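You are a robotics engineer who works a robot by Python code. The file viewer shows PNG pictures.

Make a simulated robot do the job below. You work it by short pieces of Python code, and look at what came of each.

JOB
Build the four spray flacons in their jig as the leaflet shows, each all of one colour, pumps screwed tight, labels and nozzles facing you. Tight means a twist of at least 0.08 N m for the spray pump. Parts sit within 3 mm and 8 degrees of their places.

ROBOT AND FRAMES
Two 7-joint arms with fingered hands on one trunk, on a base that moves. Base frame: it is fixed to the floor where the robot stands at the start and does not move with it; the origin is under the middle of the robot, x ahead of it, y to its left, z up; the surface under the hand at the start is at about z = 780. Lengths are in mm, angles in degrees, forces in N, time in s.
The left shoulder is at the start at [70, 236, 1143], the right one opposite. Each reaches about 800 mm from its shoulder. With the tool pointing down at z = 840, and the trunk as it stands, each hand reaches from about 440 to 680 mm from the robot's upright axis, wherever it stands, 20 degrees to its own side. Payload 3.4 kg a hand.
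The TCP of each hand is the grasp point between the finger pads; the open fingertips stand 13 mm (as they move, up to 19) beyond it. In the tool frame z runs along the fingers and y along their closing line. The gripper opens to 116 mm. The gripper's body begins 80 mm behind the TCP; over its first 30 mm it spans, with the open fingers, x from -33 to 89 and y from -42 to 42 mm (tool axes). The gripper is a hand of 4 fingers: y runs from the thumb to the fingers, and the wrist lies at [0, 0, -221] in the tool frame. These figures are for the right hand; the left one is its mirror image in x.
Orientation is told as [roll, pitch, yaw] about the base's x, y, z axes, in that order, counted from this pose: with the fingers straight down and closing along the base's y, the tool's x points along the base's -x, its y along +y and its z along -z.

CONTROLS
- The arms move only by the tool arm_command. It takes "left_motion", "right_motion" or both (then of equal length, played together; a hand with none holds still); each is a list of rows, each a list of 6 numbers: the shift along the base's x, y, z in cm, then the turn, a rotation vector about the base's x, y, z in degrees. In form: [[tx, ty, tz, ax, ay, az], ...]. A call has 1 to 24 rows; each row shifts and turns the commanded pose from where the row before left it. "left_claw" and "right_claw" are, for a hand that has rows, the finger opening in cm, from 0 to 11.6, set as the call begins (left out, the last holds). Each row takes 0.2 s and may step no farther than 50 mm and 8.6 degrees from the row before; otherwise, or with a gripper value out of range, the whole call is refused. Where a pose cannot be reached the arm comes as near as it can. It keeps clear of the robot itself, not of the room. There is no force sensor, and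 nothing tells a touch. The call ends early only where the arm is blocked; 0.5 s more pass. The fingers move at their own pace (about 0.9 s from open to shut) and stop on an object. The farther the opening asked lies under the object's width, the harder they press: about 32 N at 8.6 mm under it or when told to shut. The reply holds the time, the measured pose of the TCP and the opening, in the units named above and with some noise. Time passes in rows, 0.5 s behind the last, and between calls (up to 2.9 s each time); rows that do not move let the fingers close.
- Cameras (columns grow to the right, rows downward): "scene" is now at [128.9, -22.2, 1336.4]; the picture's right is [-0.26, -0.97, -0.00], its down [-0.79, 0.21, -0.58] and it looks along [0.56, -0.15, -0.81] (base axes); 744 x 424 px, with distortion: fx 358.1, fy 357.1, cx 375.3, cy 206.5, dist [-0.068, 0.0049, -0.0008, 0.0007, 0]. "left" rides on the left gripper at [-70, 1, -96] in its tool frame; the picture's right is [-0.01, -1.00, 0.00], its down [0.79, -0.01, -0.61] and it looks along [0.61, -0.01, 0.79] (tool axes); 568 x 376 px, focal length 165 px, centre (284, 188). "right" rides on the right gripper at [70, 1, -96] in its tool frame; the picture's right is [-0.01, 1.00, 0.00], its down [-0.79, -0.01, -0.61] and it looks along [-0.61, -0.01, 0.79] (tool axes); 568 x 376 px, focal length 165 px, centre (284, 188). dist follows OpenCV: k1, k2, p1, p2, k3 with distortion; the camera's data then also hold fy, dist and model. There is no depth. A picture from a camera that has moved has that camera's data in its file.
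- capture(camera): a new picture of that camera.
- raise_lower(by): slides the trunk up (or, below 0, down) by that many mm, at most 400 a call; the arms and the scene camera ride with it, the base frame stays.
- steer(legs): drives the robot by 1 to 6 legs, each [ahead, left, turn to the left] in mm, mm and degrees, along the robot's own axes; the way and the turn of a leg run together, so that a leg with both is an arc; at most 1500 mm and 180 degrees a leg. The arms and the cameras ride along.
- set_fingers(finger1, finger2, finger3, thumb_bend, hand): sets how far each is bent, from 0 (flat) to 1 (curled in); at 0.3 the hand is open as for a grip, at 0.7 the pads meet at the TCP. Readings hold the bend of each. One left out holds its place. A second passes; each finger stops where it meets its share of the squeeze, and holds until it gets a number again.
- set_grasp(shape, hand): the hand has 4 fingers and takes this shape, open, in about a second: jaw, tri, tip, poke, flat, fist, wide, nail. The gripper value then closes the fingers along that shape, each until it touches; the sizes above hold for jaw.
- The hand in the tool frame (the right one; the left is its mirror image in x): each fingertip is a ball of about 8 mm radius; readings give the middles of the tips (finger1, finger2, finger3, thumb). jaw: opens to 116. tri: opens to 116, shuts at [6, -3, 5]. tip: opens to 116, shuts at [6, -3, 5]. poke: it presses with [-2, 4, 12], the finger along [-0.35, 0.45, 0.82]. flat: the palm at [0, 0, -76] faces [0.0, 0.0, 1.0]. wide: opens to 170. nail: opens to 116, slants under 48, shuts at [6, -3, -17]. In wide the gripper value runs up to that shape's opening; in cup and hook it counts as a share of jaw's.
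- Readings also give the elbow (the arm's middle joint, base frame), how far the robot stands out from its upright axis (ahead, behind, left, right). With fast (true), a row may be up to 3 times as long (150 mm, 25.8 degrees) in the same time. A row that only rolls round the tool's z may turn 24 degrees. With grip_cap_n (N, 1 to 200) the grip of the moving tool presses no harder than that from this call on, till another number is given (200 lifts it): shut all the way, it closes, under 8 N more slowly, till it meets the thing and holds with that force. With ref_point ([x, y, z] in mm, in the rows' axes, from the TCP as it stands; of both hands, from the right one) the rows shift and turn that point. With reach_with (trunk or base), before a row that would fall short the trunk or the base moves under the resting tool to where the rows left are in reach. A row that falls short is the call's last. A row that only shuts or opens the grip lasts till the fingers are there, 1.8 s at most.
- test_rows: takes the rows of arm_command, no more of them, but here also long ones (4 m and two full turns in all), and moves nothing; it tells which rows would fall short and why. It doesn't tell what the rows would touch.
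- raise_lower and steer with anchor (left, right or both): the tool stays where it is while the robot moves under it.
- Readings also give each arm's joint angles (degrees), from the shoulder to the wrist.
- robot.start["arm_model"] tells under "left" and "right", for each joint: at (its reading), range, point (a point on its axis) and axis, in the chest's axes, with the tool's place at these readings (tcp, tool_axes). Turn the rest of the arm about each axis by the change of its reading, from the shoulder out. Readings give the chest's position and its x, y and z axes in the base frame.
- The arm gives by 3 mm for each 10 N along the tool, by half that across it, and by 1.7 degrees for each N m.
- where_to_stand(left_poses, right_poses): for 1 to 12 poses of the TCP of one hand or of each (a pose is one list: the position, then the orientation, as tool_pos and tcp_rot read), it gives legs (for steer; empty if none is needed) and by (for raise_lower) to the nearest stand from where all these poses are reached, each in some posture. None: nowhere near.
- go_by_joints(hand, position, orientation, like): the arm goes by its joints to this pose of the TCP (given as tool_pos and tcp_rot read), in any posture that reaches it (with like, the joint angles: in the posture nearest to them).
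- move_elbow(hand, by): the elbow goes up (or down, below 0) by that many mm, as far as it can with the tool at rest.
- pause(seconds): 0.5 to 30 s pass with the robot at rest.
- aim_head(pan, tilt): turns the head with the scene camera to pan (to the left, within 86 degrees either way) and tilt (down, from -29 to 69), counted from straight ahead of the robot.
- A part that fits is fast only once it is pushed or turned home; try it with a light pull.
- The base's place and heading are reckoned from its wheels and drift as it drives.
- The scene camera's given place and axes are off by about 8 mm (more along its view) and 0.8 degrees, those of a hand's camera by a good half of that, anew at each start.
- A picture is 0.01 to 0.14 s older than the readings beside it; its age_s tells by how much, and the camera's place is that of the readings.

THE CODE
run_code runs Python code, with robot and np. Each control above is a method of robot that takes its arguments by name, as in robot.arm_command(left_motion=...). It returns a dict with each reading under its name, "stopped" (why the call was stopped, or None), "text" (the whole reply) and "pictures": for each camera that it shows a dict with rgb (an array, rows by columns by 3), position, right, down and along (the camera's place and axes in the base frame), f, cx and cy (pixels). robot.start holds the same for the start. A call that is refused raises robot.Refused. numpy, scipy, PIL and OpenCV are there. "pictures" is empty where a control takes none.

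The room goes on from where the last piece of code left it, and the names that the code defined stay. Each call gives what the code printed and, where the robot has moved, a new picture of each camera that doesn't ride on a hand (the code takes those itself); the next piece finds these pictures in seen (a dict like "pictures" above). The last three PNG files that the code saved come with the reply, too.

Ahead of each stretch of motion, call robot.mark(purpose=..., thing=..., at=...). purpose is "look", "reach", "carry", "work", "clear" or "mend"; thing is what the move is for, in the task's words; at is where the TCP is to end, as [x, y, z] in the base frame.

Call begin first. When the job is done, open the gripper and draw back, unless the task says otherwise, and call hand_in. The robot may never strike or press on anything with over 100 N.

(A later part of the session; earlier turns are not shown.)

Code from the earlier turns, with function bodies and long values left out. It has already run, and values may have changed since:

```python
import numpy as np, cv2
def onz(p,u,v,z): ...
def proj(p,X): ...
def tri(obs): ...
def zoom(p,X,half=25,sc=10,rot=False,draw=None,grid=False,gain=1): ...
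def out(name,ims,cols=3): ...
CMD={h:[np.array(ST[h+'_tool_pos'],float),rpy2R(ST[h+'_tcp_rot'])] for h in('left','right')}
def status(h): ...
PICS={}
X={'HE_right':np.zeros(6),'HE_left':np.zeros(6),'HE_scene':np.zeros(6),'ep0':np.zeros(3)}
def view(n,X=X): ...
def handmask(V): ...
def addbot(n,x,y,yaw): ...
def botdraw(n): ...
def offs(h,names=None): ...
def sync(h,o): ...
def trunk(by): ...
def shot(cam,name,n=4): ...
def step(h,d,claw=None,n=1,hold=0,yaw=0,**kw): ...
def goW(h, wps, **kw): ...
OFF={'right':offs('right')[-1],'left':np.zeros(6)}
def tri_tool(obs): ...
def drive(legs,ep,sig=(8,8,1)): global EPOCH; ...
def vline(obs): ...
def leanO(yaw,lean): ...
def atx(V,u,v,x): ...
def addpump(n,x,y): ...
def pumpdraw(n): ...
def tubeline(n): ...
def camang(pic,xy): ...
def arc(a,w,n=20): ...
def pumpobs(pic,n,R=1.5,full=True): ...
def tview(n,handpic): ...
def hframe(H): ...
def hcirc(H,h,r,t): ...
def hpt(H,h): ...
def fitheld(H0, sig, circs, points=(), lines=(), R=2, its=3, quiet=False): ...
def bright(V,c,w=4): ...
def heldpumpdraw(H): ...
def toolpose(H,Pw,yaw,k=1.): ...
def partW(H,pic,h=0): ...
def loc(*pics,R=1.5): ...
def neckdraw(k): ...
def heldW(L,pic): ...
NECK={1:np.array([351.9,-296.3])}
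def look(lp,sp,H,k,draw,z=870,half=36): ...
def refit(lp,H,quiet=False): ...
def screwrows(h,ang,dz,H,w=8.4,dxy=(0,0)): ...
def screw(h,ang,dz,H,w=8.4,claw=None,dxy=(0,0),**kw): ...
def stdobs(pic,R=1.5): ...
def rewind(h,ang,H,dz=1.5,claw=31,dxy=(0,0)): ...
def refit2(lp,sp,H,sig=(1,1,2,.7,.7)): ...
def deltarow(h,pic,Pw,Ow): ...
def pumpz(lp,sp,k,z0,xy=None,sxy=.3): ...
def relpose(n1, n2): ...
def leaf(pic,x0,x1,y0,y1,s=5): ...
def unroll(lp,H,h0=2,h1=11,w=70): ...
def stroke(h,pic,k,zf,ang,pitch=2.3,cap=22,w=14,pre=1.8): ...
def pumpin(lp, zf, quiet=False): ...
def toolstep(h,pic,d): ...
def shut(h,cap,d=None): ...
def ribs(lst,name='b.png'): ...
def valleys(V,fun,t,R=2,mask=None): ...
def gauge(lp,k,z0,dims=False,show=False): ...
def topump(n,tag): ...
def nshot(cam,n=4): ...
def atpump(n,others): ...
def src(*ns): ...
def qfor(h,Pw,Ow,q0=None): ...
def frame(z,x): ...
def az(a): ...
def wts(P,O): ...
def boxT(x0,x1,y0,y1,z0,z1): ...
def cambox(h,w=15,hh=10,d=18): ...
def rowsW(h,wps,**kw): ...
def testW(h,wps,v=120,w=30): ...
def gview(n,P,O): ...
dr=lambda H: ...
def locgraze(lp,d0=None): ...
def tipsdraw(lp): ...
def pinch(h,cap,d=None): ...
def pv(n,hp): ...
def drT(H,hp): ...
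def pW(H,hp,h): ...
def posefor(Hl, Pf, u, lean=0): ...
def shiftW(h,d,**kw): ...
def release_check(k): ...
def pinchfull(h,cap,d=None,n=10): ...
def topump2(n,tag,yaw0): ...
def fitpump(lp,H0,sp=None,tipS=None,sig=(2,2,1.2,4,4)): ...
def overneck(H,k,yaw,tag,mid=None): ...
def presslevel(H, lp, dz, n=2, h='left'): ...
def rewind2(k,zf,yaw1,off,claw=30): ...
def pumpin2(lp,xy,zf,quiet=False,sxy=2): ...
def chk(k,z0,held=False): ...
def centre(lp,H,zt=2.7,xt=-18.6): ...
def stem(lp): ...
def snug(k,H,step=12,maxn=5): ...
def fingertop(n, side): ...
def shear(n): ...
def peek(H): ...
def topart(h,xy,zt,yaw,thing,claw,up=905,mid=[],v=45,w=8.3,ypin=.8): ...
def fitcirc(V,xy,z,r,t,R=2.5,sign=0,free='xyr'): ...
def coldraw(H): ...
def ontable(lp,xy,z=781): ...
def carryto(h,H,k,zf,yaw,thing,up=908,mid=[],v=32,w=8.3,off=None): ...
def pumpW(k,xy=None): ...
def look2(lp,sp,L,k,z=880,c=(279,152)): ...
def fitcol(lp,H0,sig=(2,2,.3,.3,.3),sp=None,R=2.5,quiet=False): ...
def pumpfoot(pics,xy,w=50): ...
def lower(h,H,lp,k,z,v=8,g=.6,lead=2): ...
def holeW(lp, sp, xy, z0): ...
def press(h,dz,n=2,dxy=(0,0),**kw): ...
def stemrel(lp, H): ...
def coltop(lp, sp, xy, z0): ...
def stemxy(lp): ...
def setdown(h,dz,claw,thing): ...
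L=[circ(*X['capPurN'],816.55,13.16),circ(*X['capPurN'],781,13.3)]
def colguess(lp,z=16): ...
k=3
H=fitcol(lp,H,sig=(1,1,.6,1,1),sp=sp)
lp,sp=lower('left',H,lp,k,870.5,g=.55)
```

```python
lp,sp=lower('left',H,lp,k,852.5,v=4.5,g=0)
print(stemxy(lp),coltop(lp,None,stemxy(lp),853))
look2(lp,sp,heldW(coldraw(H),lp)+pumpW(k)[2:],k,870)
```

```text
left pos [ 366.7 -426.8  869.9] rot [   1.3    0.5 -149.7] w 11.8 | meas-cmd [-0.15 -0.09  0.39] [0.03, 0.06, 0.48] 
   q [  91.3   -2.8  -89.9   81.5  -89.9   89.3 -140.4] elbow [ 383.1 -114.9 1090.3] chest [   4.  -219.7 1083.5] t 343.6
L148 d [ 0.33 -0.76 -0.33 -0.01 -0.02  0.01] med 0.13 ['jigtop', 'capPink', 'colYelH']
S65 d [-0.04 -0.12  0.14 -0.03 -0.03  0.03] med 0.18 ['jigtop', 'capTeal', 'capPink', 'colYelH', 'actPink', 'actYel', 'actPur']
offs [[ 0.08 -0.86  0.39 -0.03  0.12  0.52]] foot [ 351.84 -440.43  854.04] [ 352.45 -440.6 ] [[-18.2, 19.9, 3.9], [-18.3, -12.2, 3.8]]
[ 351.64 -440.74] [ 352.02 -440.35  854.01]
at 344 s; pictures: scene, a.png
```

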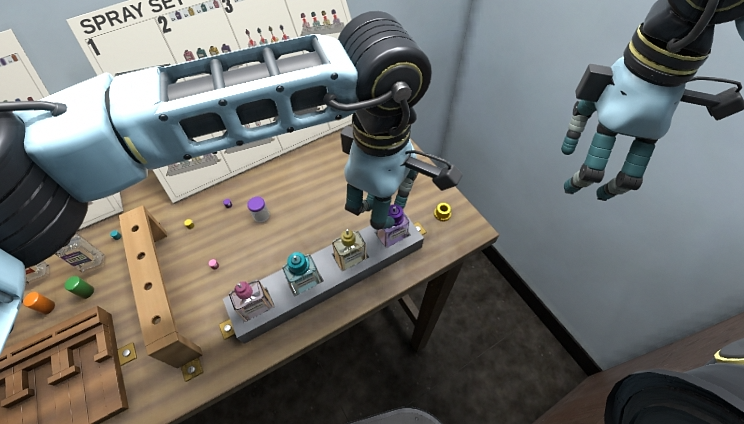

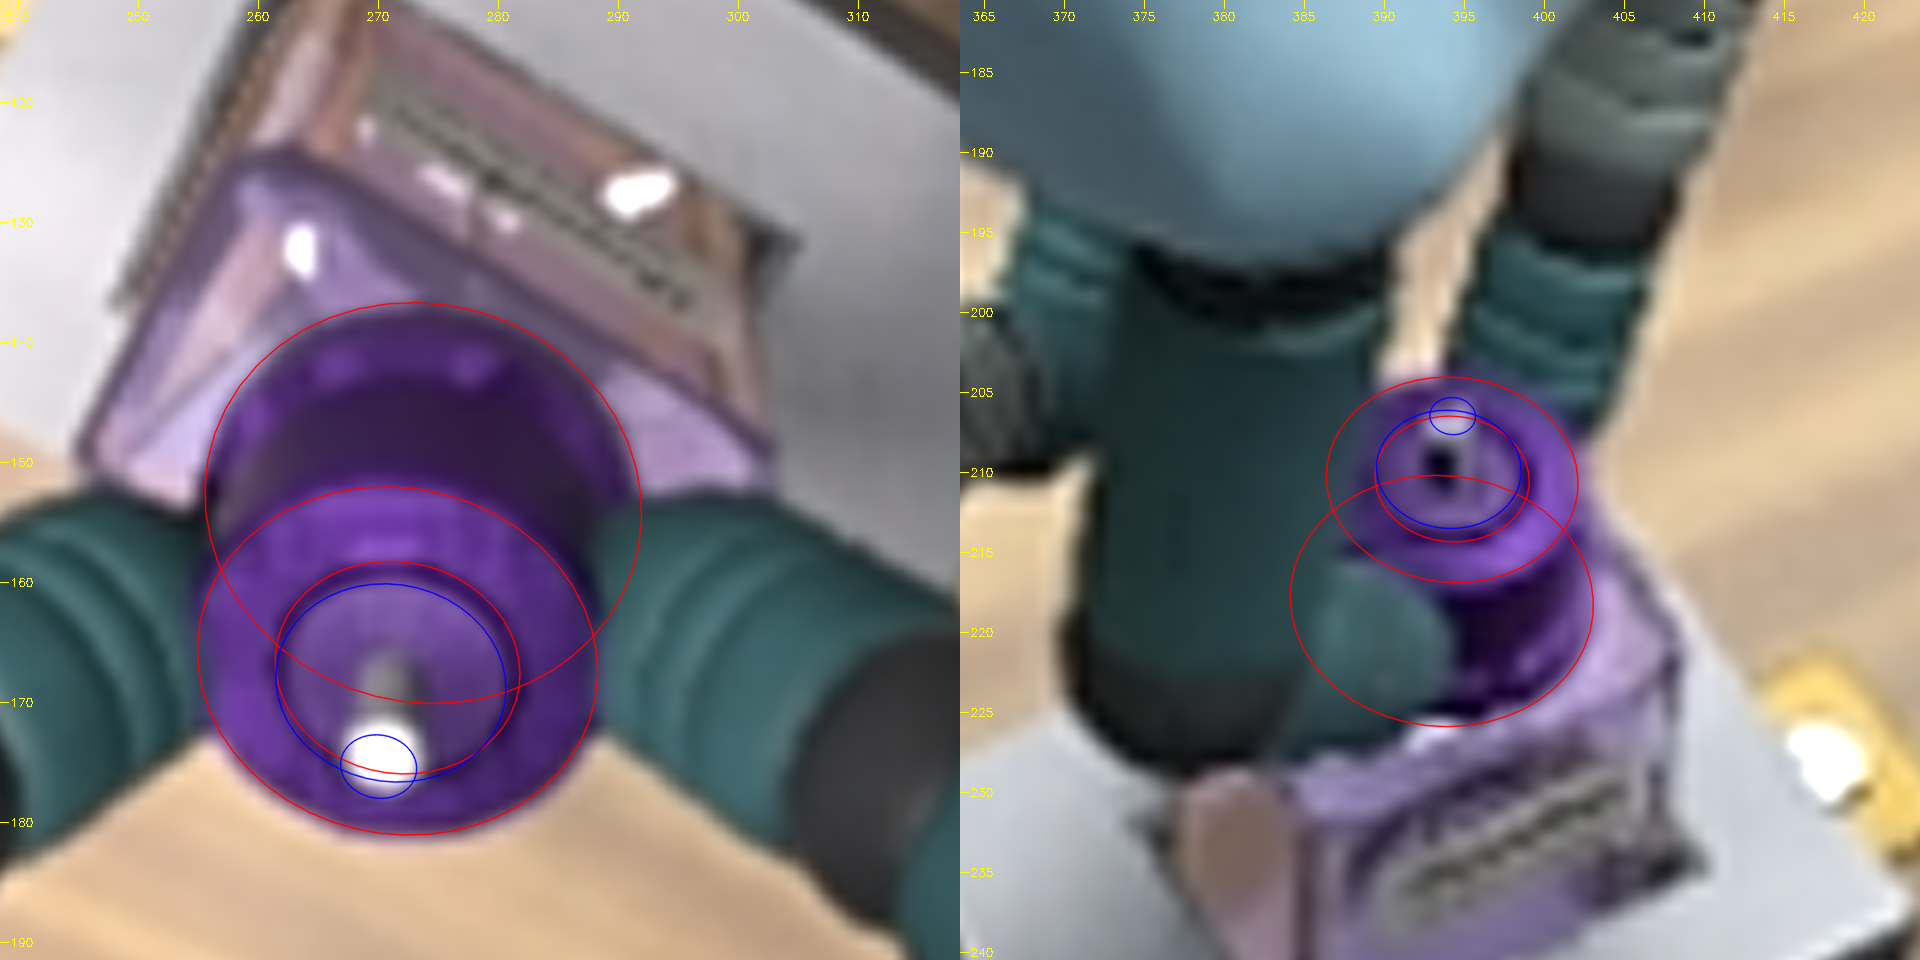

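```python
robot.mark(purpose='work',thing='purple collar',at=[367,-427,864])
def presspull(h,k,dz,pull=12.5,zc=880.7):
    lp,sp=press(h,dz,5,grip_cap_n=24);print(stemxy(lp),coltop(lp,None,stemxy(lp),852));l0=lp
    lp,sp=press(h,pull,4)
    c=proj(view(l0),[*NECK[k],867])[0]
    out('a.png',[zoom(view(l0),c,40,12,draw=pumpW(k)[2:],gain=1.2),zoom(view(lp),c,40,12,draw=pumpW(k)[2:],gain=1.2)]);return lp,sp
lp,sp=presspull('left',3,-11.3)
```

```text
left pos [ 367.6 -427.   864.9] rot [   1.5    0.1 -149.5] w 12.3 | meas-cmd [ 0.75 -0.29  6.69] [-0.34, 0.31, 0.68] 
   q [  90.7   -2.8  -90.3   81.2  -90.3   88.4 -140.6] elbow [ 382.  -114.3 1085.3] chest [   2.9 -217.1 1083. ] t 344.9
L149 d [-0.26 -0.7  -0.35 -0.01 -0.    0.  ] med 0.12 ['jigtop', 'capPink', 'colYelH']
S66 d [-0.01 -0.07  0.18 -0.05 -0.04 -0.01] med 0.17 ['jigtop', 'capTeal', 'capPink', 'colYelH', 'actPink', 'actYel', 'actPur']
offs [[ 0.1  -1.49  6.18 -0.45  0.32  0.6 ]] TCP [ 366.29 -427.61  864.39] [[-18.7, 19.7, 2.8], [-18.4, -11.8, 3.1]]
[ 351.96 -440.74] [ 352.58 -440.64  851.45]
left pos [ 366.9 -428.3  869.9] rot [   1.3    0.3 -149.7] w 11.5 | meas-cmd [ 0.05 -1.59 -0.81] [-0.07, 0.23, 0.48] 
   q [  91.4   -2.9  -90.    81.4  -89.9   89.3 -140.4] elbow [ 382.1 -118.2 1090.5] chest [   2.4 -218.8 1083.4] t 346.3
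L150 d [ 0.26  0.5  -0.35  0.06 -0.02  0.01] med 0.11 ['jigtop', 'capPink', 'colYelH']
S67 d [ 0.07 -0.17  0.11 -0.01 -0.02 -0.  ] med 0.17 ['jigtop', 'capTeal', 'capPink', 'colYelH', 'actPink', 'actYel', 'actPur']
offs [[ 0.02 -1.26 -1.19 -0.03  0.17  0.53]] TCP [ 366.22 -427.38  869.52] [[-19.1, 18.9, 3.2], [-18.9, -12.0, 4.6]]
at 346 s; pictures: scene, a.png
```

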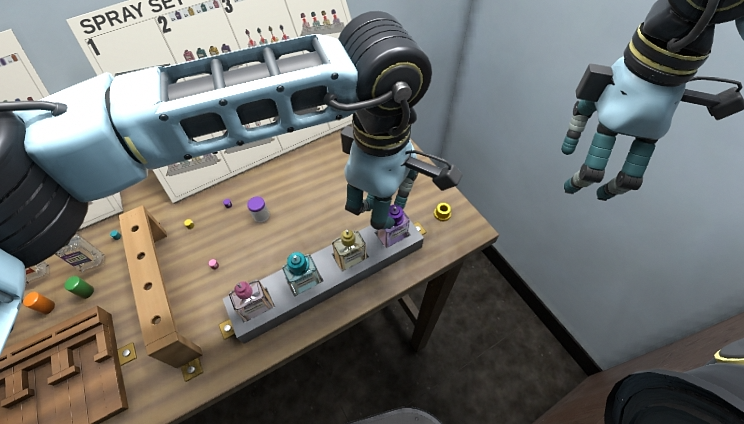

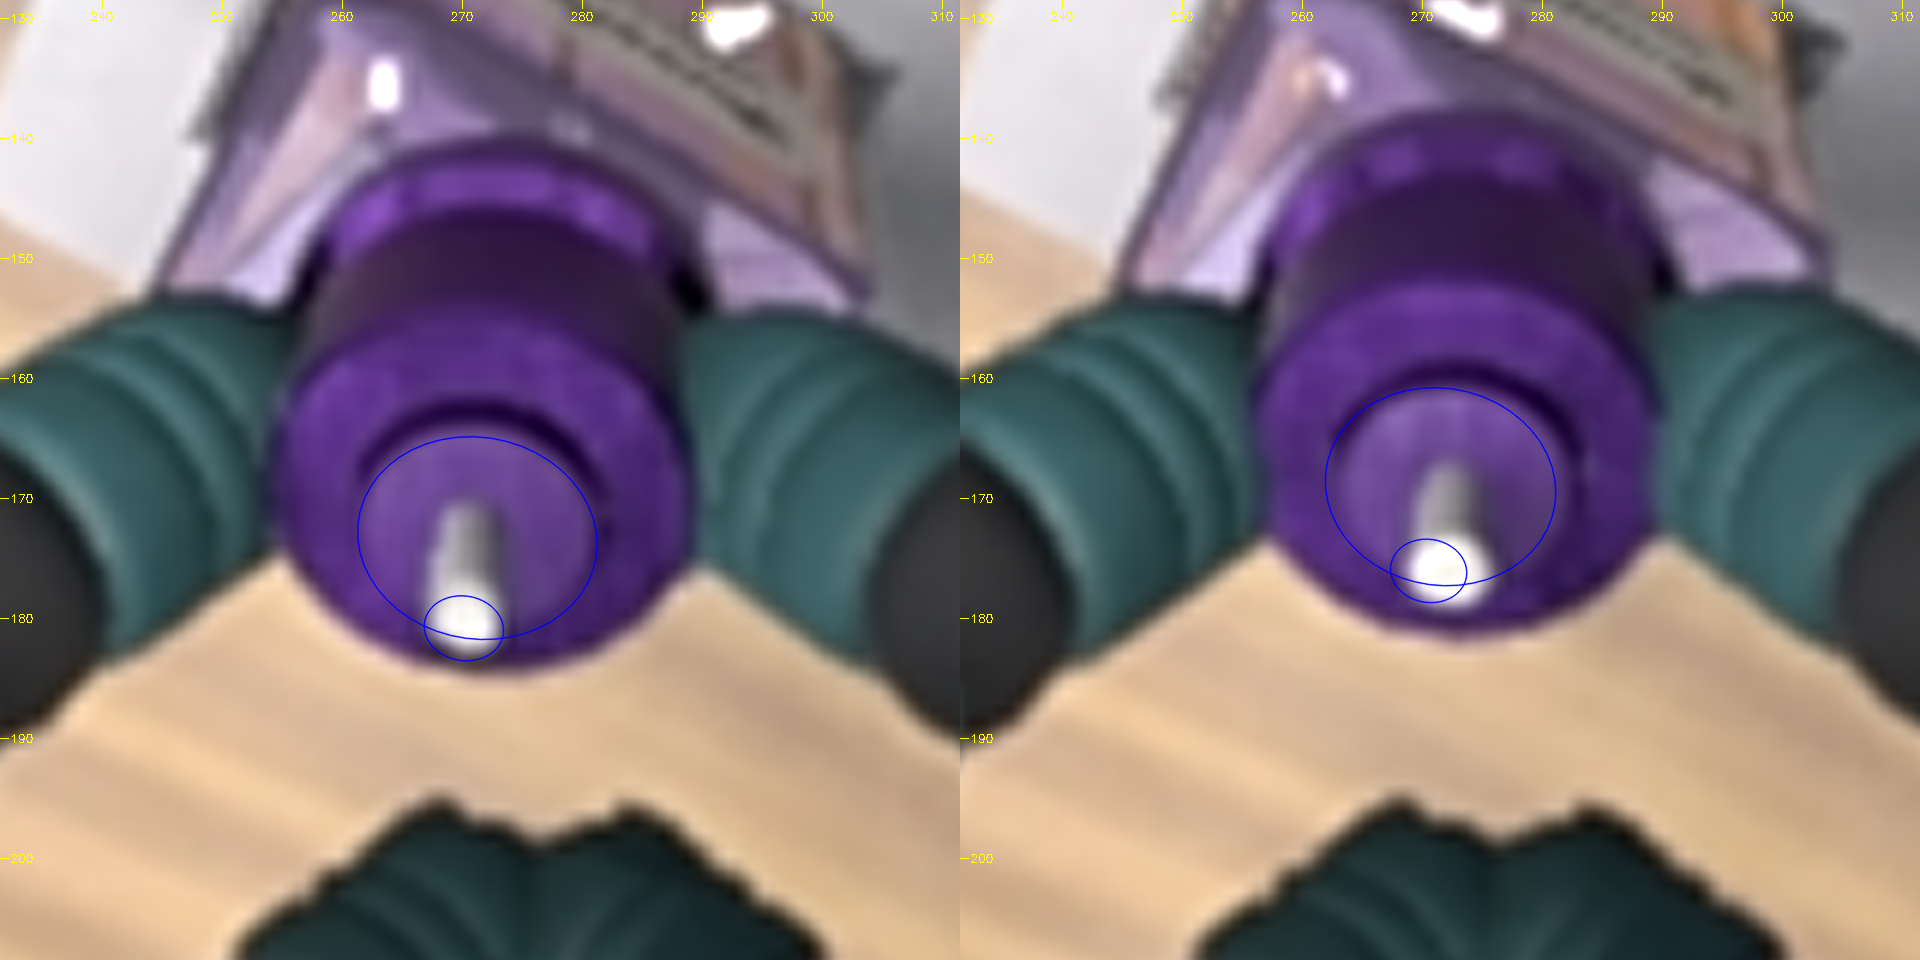

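```python
l0=lp
lp,sp=press('left',3,2)
c=proj(view(l0),[*NECK[k],867])[0]
out('a.png',[zoom(view(l0),c,40,12,draw=pumpW(k)[2:],gain=1.2),zoom(view(lp),c,40,12,draw=pumpW(k)[2:],gain=1.2)])
```

```text
left pos [ 368.6 -428.3  871.7] rot [   1.3    0.3 -149.7] w 11.5 | meas-cmd [ 1.75 -1.59 -2.01] [-0.07, 0.23, 0.48] 
   q [  91.6   -2.8  -89.8   81.4  -89.7   89.5 -140.5] elbow [ 383.1 -117.9 1091.8] chest [   2.4 -218.8 1083.4] t 347.0
L151 d [-0.07  0.41 -0.35  0.04 -0.01  0.01] med 0.10 ['jigtop', 'capPink', 'colYelH']
S68 d [ 0.05 -0.13  0.05 -0.02 -0.03  0.02] med 0.18 ['jigtop', 'capTeal', 'capPink', 'colYelH', 'actPink', 'actYel', 'actPur']
offs [[ 0.92 -1.02 -2.21 -0.07  0.22  0.5 ]] TCP [ 367.12 -427.14  871.5 ] [[-19.1, 18.9, 3.2], [-18.9, -12.0, 4.6]]
at 347 s; pictures: scene, a.png
```

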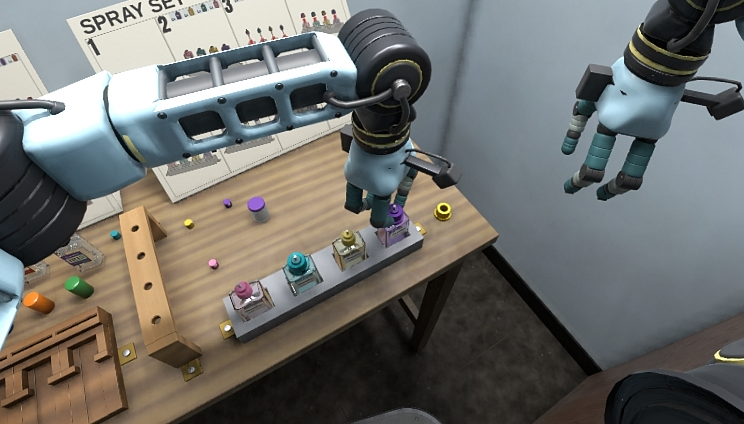

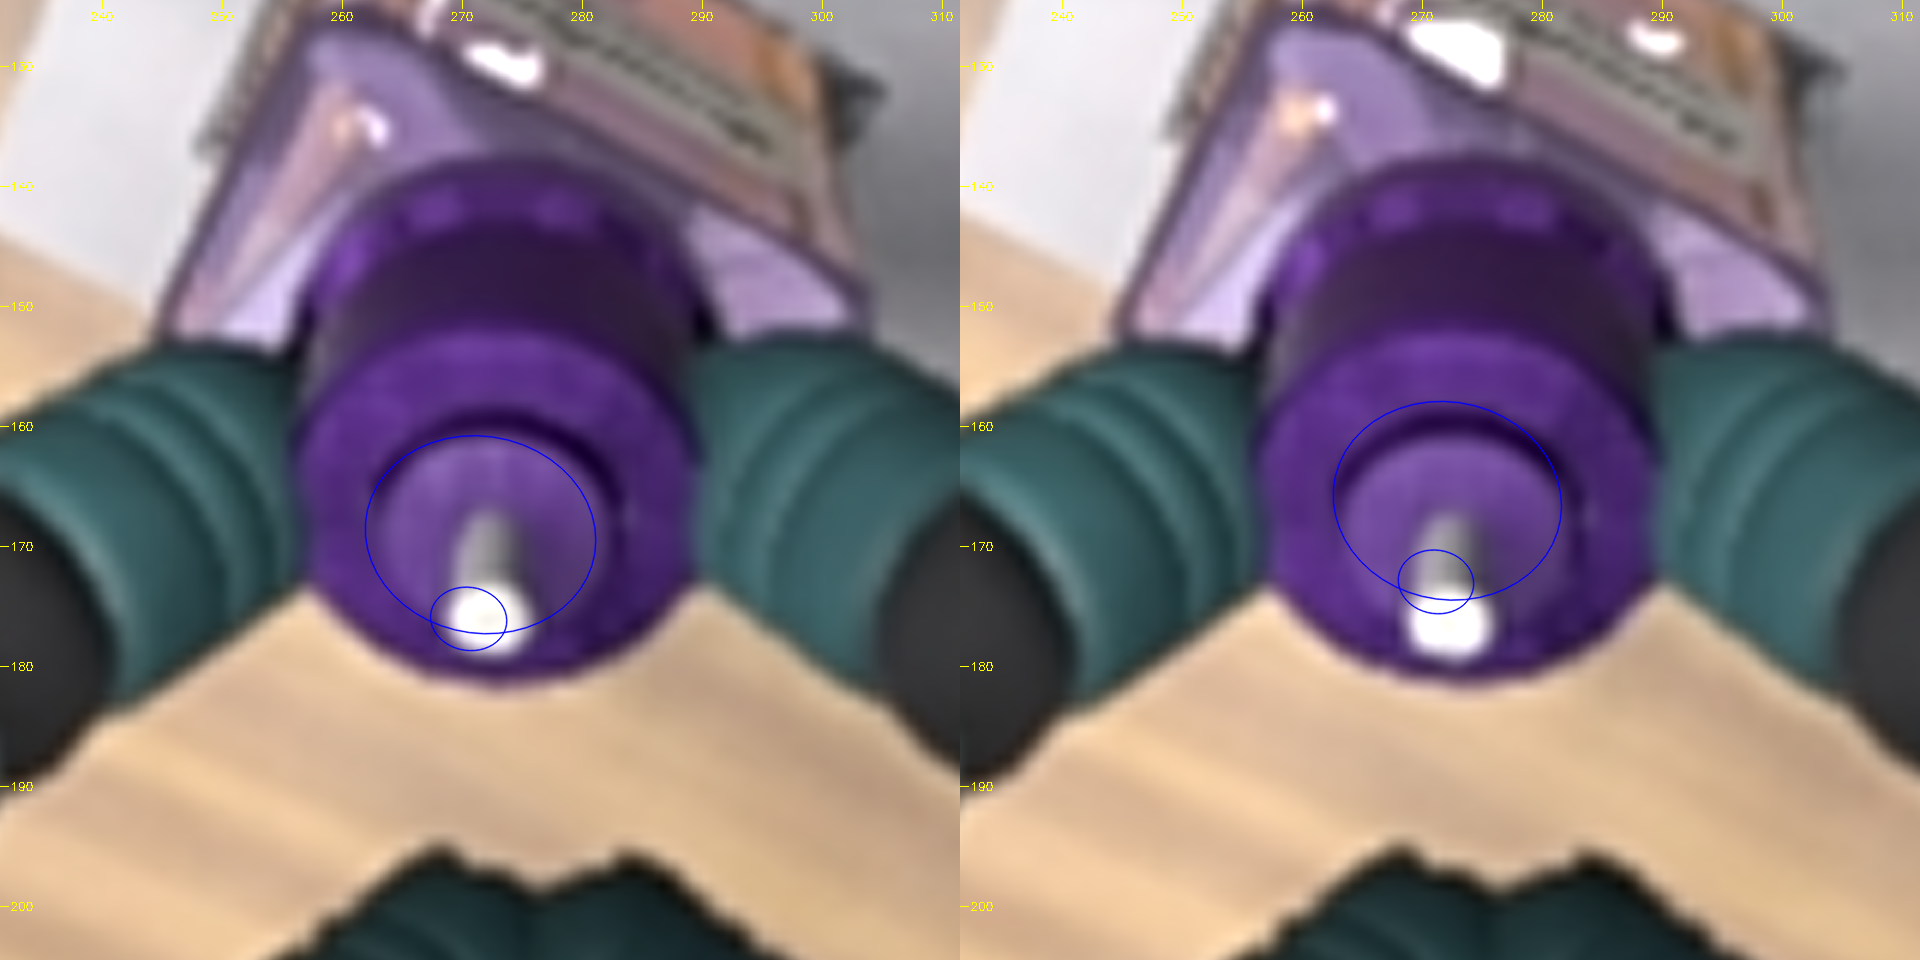

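```python
lp,sp=setdown('left',-6.6,38,'purple collar')
print(stemxy(lp),coltop(lp,None,stemxy(lp),852),gauge(lp,3,855.3)[:3])
c=np.r_[X['colPink'],795];cand=[]
for n,p in PICS.items():
    V=view(n);d=c-V['position'];z=d@V['along']
    if z>10:
        uv=proj(V,c)[0]
        if 5<uv[0]<V['rgb'].shape[1]-5 and 5<uv[1]<V['rgb'].shape[0]-5 and not handmask(V)[int(uv[1]),int(uv[0])]: cand.append((round(z/V['f'],2),n,V['position'].round().tolist(),round(float(np.linalg.norm(d)))))
print(sorted(cand,key=lambda a:a[3])[:14]);print([c_ for c_ in cand if c_[1][0]=='S'])
```

```text
L152 d [ 0.76 -0.13 -0.04  0.01 -0.04  0.03] med 0.11 ['jigtop', 'capPink', 'colYelH']
S69 d [-0.08 -0.1   0.26 -0.03 -0.02  0.01] med 0.17 ['jigtop', 'capTeal', 'capPink', 'colYelH', 'actPink', 'actYel', 'actPur']
[ 352.56 -440.86] [ 352.82 -440.4   851.52] [ 352.75 -440.32    1.2 ]
[(np.float64(0.93), 'L5', [740.0, 498.0, 923.0], 287), (np.float64(0.94), 'L6', [741.0, 497.0, 924.0], 288), (np.float64(1.23), 'L4', [737.0, 495.0, 988.0], 319), (np.float64(2.24), 'L2', [501.0, 505.0, 1106.0], 378), (np.float64(2.0), 'L1', [422.0, 374.0, 1153.0], 396), (np.float64(1.56), 'L16', [466.0, -115.0, 1032.0], 492), (np.float64(1.6), 'L78', [366.0, -115.0, 963.0], 495), (np.float64(1.6), 'L76', [366.0, -116.0, 963.0], 496), (np.float64(1.6), 'L77', [366.0, -116.0, 963.0], 496), (np.float64(1.6), 'L79', [365.0, -115.0, 962.0], 496), (np.float64(1.74), 'L38', [416.0, -115.0, 1033.0], 506), (np.float64(1.74), 'L39', [416.0, -116.0, 1033.0], 506), (np.float64(1.72), 'L80', [365.0, -116.0, 988.0], 506), (np.float64(1.94), 'L81', [365.0, -118.0, 1034.0], 526)]
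[(np.float64(1.76), 'S0', [137.0, -30.0, 1328.0], 765), (np.float64(1.75), 'S1', [138.0, -27.0, 1327.0], 763), (np.float64(1.61), 'S4', [137.0, -28.0, 1264.0], 721), (np.float64(1.61), 'S5', [137.0, -28.0, 1264.0], 721), (np.float64(1.61), 'S8', [138.0, -28.0, 1263.0], 720), (np.float64(1.61), 'S11', [137.0, -28.0, 1264.0], 721), (np.float64(1.61), 'S12', [136.0, -28.0, 1265.0], 721), (np.float64(1.6), 'S13', [138.0, -28.0, 1262.0], 719), (np.float64(1.6), 'S15', [137.0, -27.0, 1262.0], 719), (np.float64(1.61), 'S16', [136.0, -28.0, 1263.0], 721), (np.float64(1.61), 'S17', [137.0, -28.0, 1266.0], 722), (np.float64(1.27), 'S18', [354.0, -28.0, 1265.0], 615)]
at 349 s; pictures: scene
```

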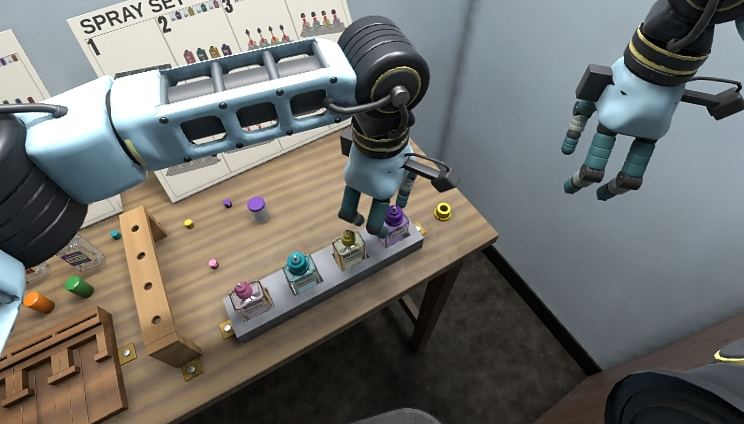

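```python
c2=np.array([540,280,800.])
out('a.png',[zoom(view('L1'),c2,70,6,gain=1.1),zoom(view('L2'),c2,70,6,gain=1.1),zoom(view('S18'),c2,105,4,gain=1.1),zoom(view('L16'),c2,70,6,gain=1.1)],2)
```

```text
at 349 s; pictures: a.png
```

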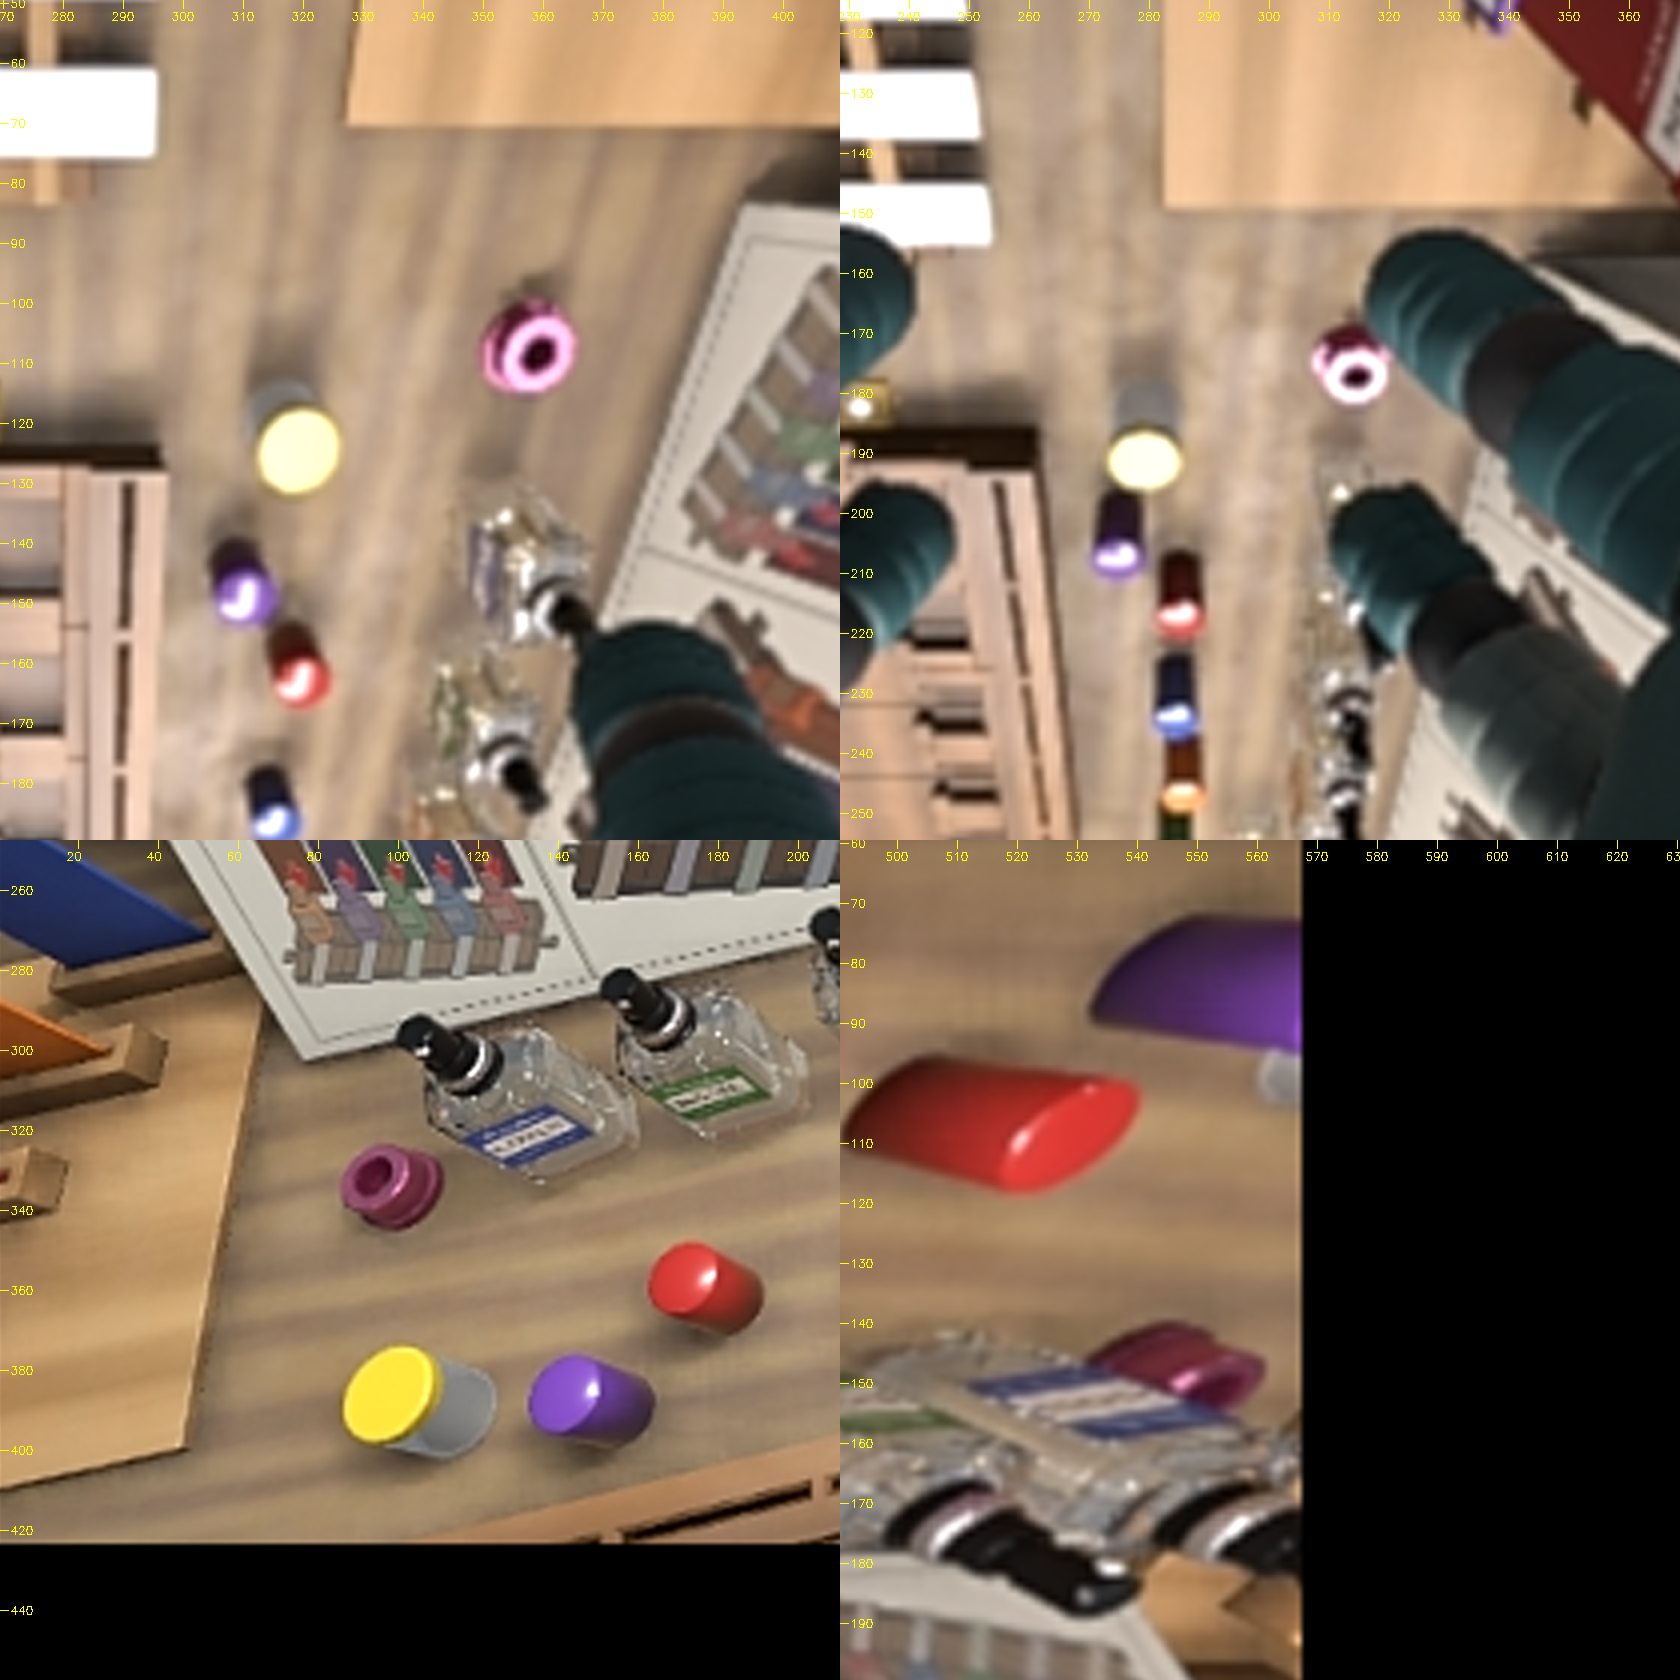

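```python
VS=view('S18')
print('sprayer top',tri([(VS,105,296),(view('L16'),533,183.5)]))
print('bottle foot',onz(VS,135.5,333,781),onz(VS,159.5,323,781),onz(VS,158,312,781))
print('purple cap',tri([(VS,142,386),(view('L1'),310.5,148.5),(view('L2'),274.5,207.5)]))
print('red cap',tri([(VS,171.5,357.5),(view('L1'),319.5,162.5),(view('L2'),285.5,217.3),(view('L16'),529,108.5)]))
print('board corner',tri([(VS,47,399.5),(view('L1'),327.5,70.5),(view('L2'),282.5,149.3)]),onz(VS,66,290,785))
print('leaflet corner',tri([(VS,77,302.5),(view('L1'),393.5,83.5)]))
print('tray corner',tri([(view('L1'),297.5,128.5),(view('L2'),262,193)]))
print('card rails',onz(VS,42,302,800),onz(VS,17,328,800))
out('a.png',[zoom(view('S18'),(120,280),140,3),zoom(view('S16'),(570,300,830),70,6)],2)
```

```text
sprayer top (array([610.77, 274.28, 826.98]), [np.float64(2.5718881966347245), np.float64(2.571888196634582)])
bottle foot [566.55 254.27 781.  ] [573.03 221.47 781.  ] [589.99 224.48 781.  ]
purple cap (array([483.88, 222.83, 813.22]), [np.float64(0.4266021078358671), np.float64(0.5580180737772483), np.float64(0.5963247878229276)])
red cap (array([509.77, 188.42, 813.5 ]), [np.float64(0.6646383244559487), np.float64(1.2333196355257736), np.float64(1.0533549198339551), np.float64(0.6221736778419329)])
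board corner (array([502.74, 362.06, 785.6 ]), [np.float64(0.5268477483948766), np.float64(0.9829911221617414), np.float64(0.515383823387923)]) [656.77 365.   785.  ]
leaflet corner (array([631.82, 343.46, 785.69]), [np.float64(0.42621197232836927), np.float64(0.42621197232831)])
tray corner (array([454.34, 264.32, 808.04]), [np.float64(1.109658494654822), np.float64(1.1096584946549097)])
card rails [636.33 385.67 800.  ] [604.09 414.25 800.  ]
at 349 s; pictures: a.png
```

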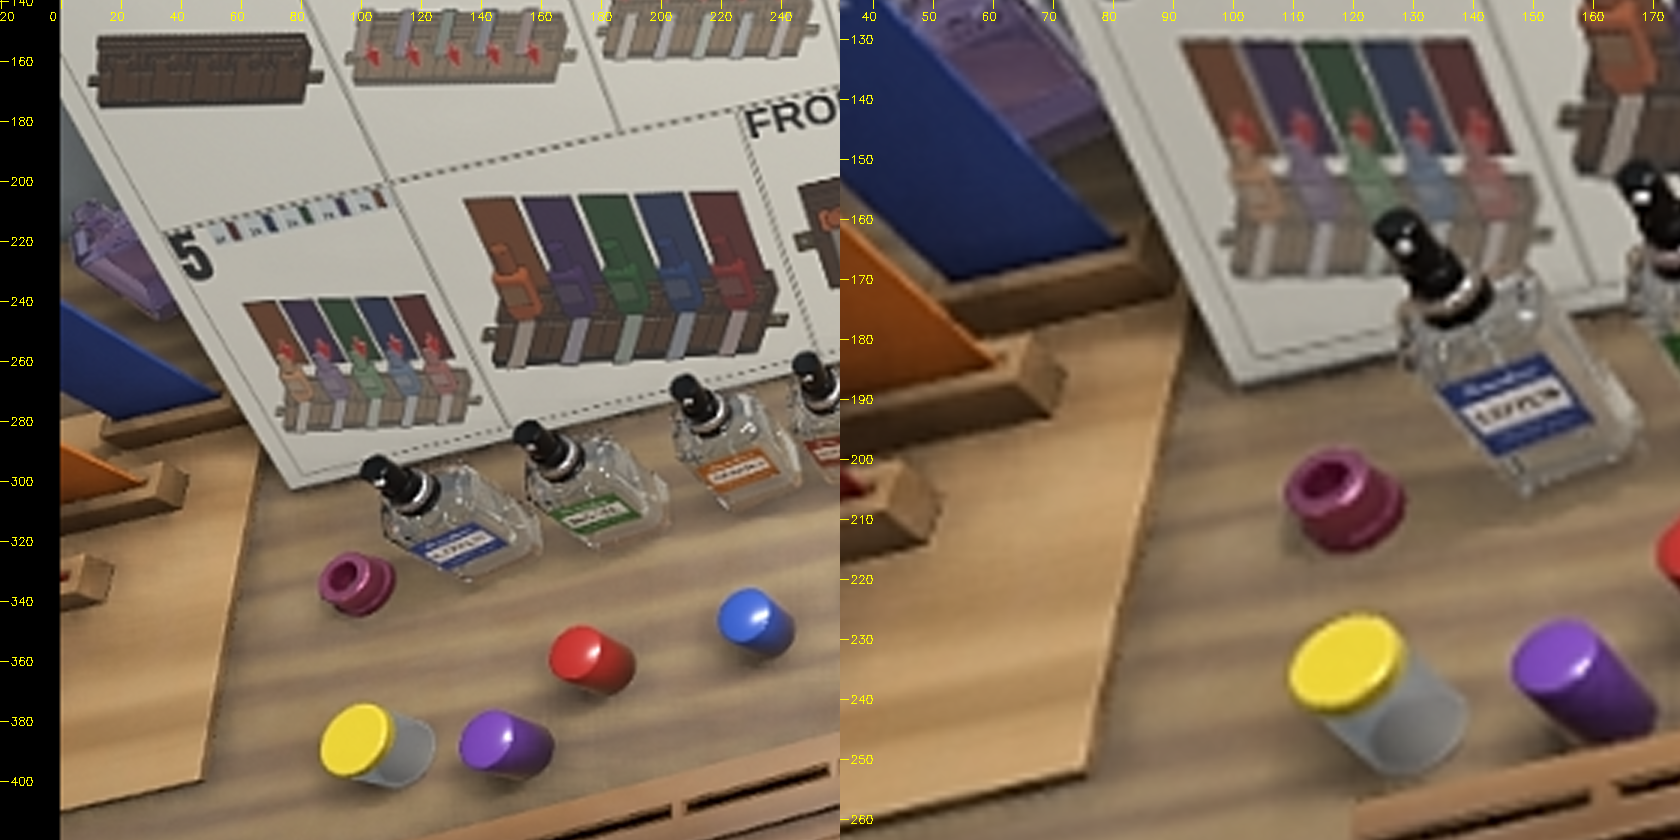

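```python
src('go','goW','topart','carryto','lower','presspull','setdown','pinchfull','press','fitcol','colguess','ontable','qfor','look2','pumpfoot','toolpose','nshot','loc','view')
print(CMD, OFF)
status()
```

```text
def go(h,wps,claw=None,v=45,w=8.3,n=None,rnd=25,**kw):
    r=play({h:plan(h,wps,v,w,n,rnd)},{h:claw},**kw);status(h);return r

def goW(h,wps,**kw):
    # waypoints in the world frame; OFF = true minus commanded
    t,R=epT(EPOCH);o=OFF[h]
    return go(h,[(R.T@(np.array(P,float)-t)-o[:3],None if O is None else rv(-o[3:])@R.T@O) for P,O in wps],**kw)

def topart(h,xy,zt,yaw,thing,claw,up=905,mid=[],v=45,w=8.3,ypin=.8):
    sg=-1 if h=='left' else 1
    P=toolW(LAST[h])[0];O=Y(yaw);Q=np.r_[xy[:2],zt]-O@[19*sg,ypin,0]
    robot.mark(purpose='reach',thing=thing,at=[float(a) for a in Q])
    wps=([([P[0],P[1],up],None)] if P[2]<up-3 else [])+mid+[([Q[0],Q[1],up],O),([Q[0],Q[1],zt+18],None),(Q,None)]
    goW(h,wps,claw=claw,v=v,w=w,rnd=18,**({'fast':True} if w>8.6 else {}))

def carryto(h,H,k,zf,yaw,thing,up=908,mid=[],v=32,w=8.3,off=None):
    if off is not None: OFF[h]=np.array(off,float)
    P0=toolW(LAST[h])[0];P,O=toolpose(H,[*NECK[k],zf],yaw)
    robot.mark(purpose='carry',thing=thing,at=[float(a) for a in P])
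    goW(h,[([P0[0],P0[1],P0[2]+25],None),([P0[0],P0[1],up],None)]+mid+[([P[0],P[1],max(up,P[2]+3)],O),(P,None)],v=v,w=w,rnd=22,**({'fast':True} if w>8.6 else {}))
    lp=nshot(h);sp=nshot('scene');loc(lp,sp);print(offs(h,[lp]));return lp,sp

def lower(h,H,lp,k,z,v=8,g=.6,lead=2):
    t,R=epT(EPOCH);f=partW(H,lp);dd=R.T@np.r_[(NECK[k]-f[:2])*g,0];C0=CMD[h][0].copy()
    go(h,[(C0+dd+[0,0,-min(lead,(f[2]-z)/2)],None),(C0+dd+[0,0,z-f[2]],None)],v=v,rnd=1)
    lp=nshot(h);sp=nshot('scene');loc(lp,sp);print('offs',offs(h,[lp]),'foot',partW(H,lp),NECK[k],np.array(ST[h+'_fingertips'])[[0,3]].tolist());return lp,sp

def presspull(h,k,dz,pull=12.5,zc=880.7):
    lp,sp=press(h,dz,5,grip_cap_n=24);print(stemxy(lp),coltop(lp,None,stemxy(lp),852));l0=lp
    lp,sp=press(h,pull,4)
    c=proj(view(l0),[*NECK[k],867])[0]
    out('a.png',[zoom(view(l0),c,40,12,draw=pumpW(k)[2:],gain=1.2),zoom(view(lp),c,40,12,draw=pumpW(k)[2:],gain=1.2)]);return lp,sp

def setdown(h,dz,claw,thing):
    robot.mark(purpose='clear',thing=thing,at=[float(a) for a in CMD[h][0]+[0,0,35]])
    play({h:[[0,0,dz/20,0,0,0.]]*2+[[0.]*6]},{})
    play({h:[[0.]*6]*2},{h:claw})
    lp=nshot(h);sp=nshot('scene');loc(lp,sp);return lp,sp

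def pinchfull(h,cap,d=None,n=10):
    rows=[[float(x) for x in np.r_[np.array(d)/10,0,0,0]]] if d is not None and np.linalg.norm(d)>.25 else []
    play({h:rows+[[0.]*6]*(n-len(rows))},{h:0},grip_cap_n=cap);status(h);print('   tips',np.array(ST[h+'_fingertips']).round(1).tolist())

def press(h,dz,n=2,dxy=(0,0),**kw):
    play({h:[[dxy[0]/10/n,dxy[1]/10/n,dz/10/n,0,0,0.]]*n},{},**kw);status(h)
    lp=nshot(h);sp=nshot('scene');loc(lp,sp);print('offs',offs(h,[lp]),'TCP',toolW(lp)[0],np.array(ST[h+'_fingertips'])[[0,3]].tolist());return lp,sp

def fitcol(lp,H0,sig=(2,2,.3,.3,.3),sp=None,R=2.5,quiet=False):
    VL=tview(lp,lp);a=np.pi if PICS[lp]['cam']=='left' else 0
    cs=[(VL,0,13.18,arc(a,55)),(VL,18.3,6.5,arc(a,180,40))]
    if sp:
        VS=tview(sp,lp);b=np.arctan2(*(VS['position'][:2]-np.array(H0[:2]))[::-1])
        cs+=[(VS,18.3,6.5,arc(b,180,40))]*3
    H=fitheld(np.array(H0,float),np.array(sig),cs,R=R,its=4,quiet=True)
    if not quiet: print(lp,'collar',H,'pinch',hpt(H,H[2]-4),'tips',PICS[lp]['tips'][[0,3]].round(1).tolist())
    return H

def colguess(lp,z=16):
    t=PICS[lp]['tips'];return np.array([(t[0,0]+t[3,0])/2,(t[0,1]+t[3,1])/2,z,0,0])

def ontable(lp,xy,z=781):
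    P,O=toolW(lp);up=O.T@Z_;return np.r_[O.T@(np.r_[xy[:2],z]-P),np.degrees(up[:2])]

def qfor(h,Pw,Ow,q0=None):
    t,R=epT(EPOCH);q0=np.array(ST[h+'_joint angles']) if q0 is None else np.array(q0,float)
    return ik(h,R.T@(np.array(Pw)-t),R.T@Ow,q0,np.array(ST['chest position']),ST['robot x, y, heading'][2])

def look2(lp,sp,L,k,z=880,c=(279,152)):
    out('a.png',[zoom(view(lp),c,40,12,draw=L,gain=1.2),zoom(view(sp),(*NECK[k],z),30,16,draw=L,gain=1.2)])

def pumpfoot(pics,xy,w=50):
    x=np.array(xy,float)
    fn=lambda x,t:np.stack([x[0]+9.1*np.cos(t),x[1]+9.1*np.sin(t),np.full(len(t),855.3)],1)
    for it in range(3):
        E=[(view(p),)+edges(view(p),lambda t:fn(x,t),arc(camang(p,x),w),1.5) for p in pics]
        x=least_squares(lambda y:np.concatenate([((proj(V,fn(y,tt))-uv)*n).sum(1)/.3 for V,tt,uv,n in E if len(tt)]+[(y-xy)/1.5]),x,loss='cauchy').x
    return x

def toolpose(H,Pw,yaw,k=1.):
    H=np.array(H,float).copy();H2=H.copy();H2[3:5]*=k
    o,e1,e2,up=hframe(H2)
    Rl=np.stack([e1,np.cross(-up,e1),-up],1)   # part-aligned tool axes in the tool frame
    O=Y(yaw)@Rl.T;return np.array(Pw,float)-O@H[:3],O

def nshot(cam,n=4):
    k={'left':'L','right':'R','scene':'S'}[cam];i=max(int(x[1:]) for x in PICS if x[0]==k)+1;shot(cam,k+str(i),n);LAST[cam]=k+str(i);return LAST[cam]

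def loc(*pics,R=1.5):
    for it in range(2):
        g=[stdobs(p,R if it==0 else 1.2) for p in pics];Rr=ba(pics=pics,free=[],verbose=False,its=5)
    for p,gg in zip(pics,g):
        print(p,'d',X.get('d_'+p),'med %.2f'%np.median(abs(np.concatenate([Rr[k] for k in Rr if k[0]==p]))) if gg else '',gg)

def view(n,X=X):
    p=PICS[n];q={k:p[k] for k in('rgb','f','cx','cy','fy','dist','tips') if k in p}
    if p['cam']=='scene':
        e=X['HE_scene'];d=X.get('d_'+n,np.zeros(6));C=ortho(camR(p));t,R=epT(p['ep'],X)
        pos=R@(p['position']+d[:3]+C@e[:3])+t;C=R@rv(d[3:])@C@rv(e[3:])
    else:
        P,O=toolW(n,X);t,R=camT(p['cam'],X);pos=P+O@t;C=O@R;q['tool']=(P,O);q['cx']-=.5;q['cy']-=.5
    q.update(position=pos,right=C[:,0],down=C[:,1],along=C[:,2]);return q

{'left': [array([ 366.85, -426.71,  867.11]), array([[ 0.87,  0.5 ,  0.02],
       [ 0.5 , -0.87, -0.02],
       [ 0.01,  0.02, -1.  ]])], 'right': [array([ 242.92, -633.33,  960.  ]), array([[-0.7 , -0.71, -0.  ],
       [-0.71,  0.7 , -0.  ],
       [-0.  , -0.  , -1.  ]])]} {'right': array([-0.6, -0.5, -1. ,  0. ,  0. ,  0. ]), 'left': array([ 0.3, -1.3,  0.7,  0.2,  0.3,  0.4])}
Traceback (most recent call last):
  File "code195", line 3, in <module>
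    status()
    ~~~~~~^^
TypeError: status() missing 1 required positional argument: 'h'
at 349 s; pictures: none, as the robot has not moved
```

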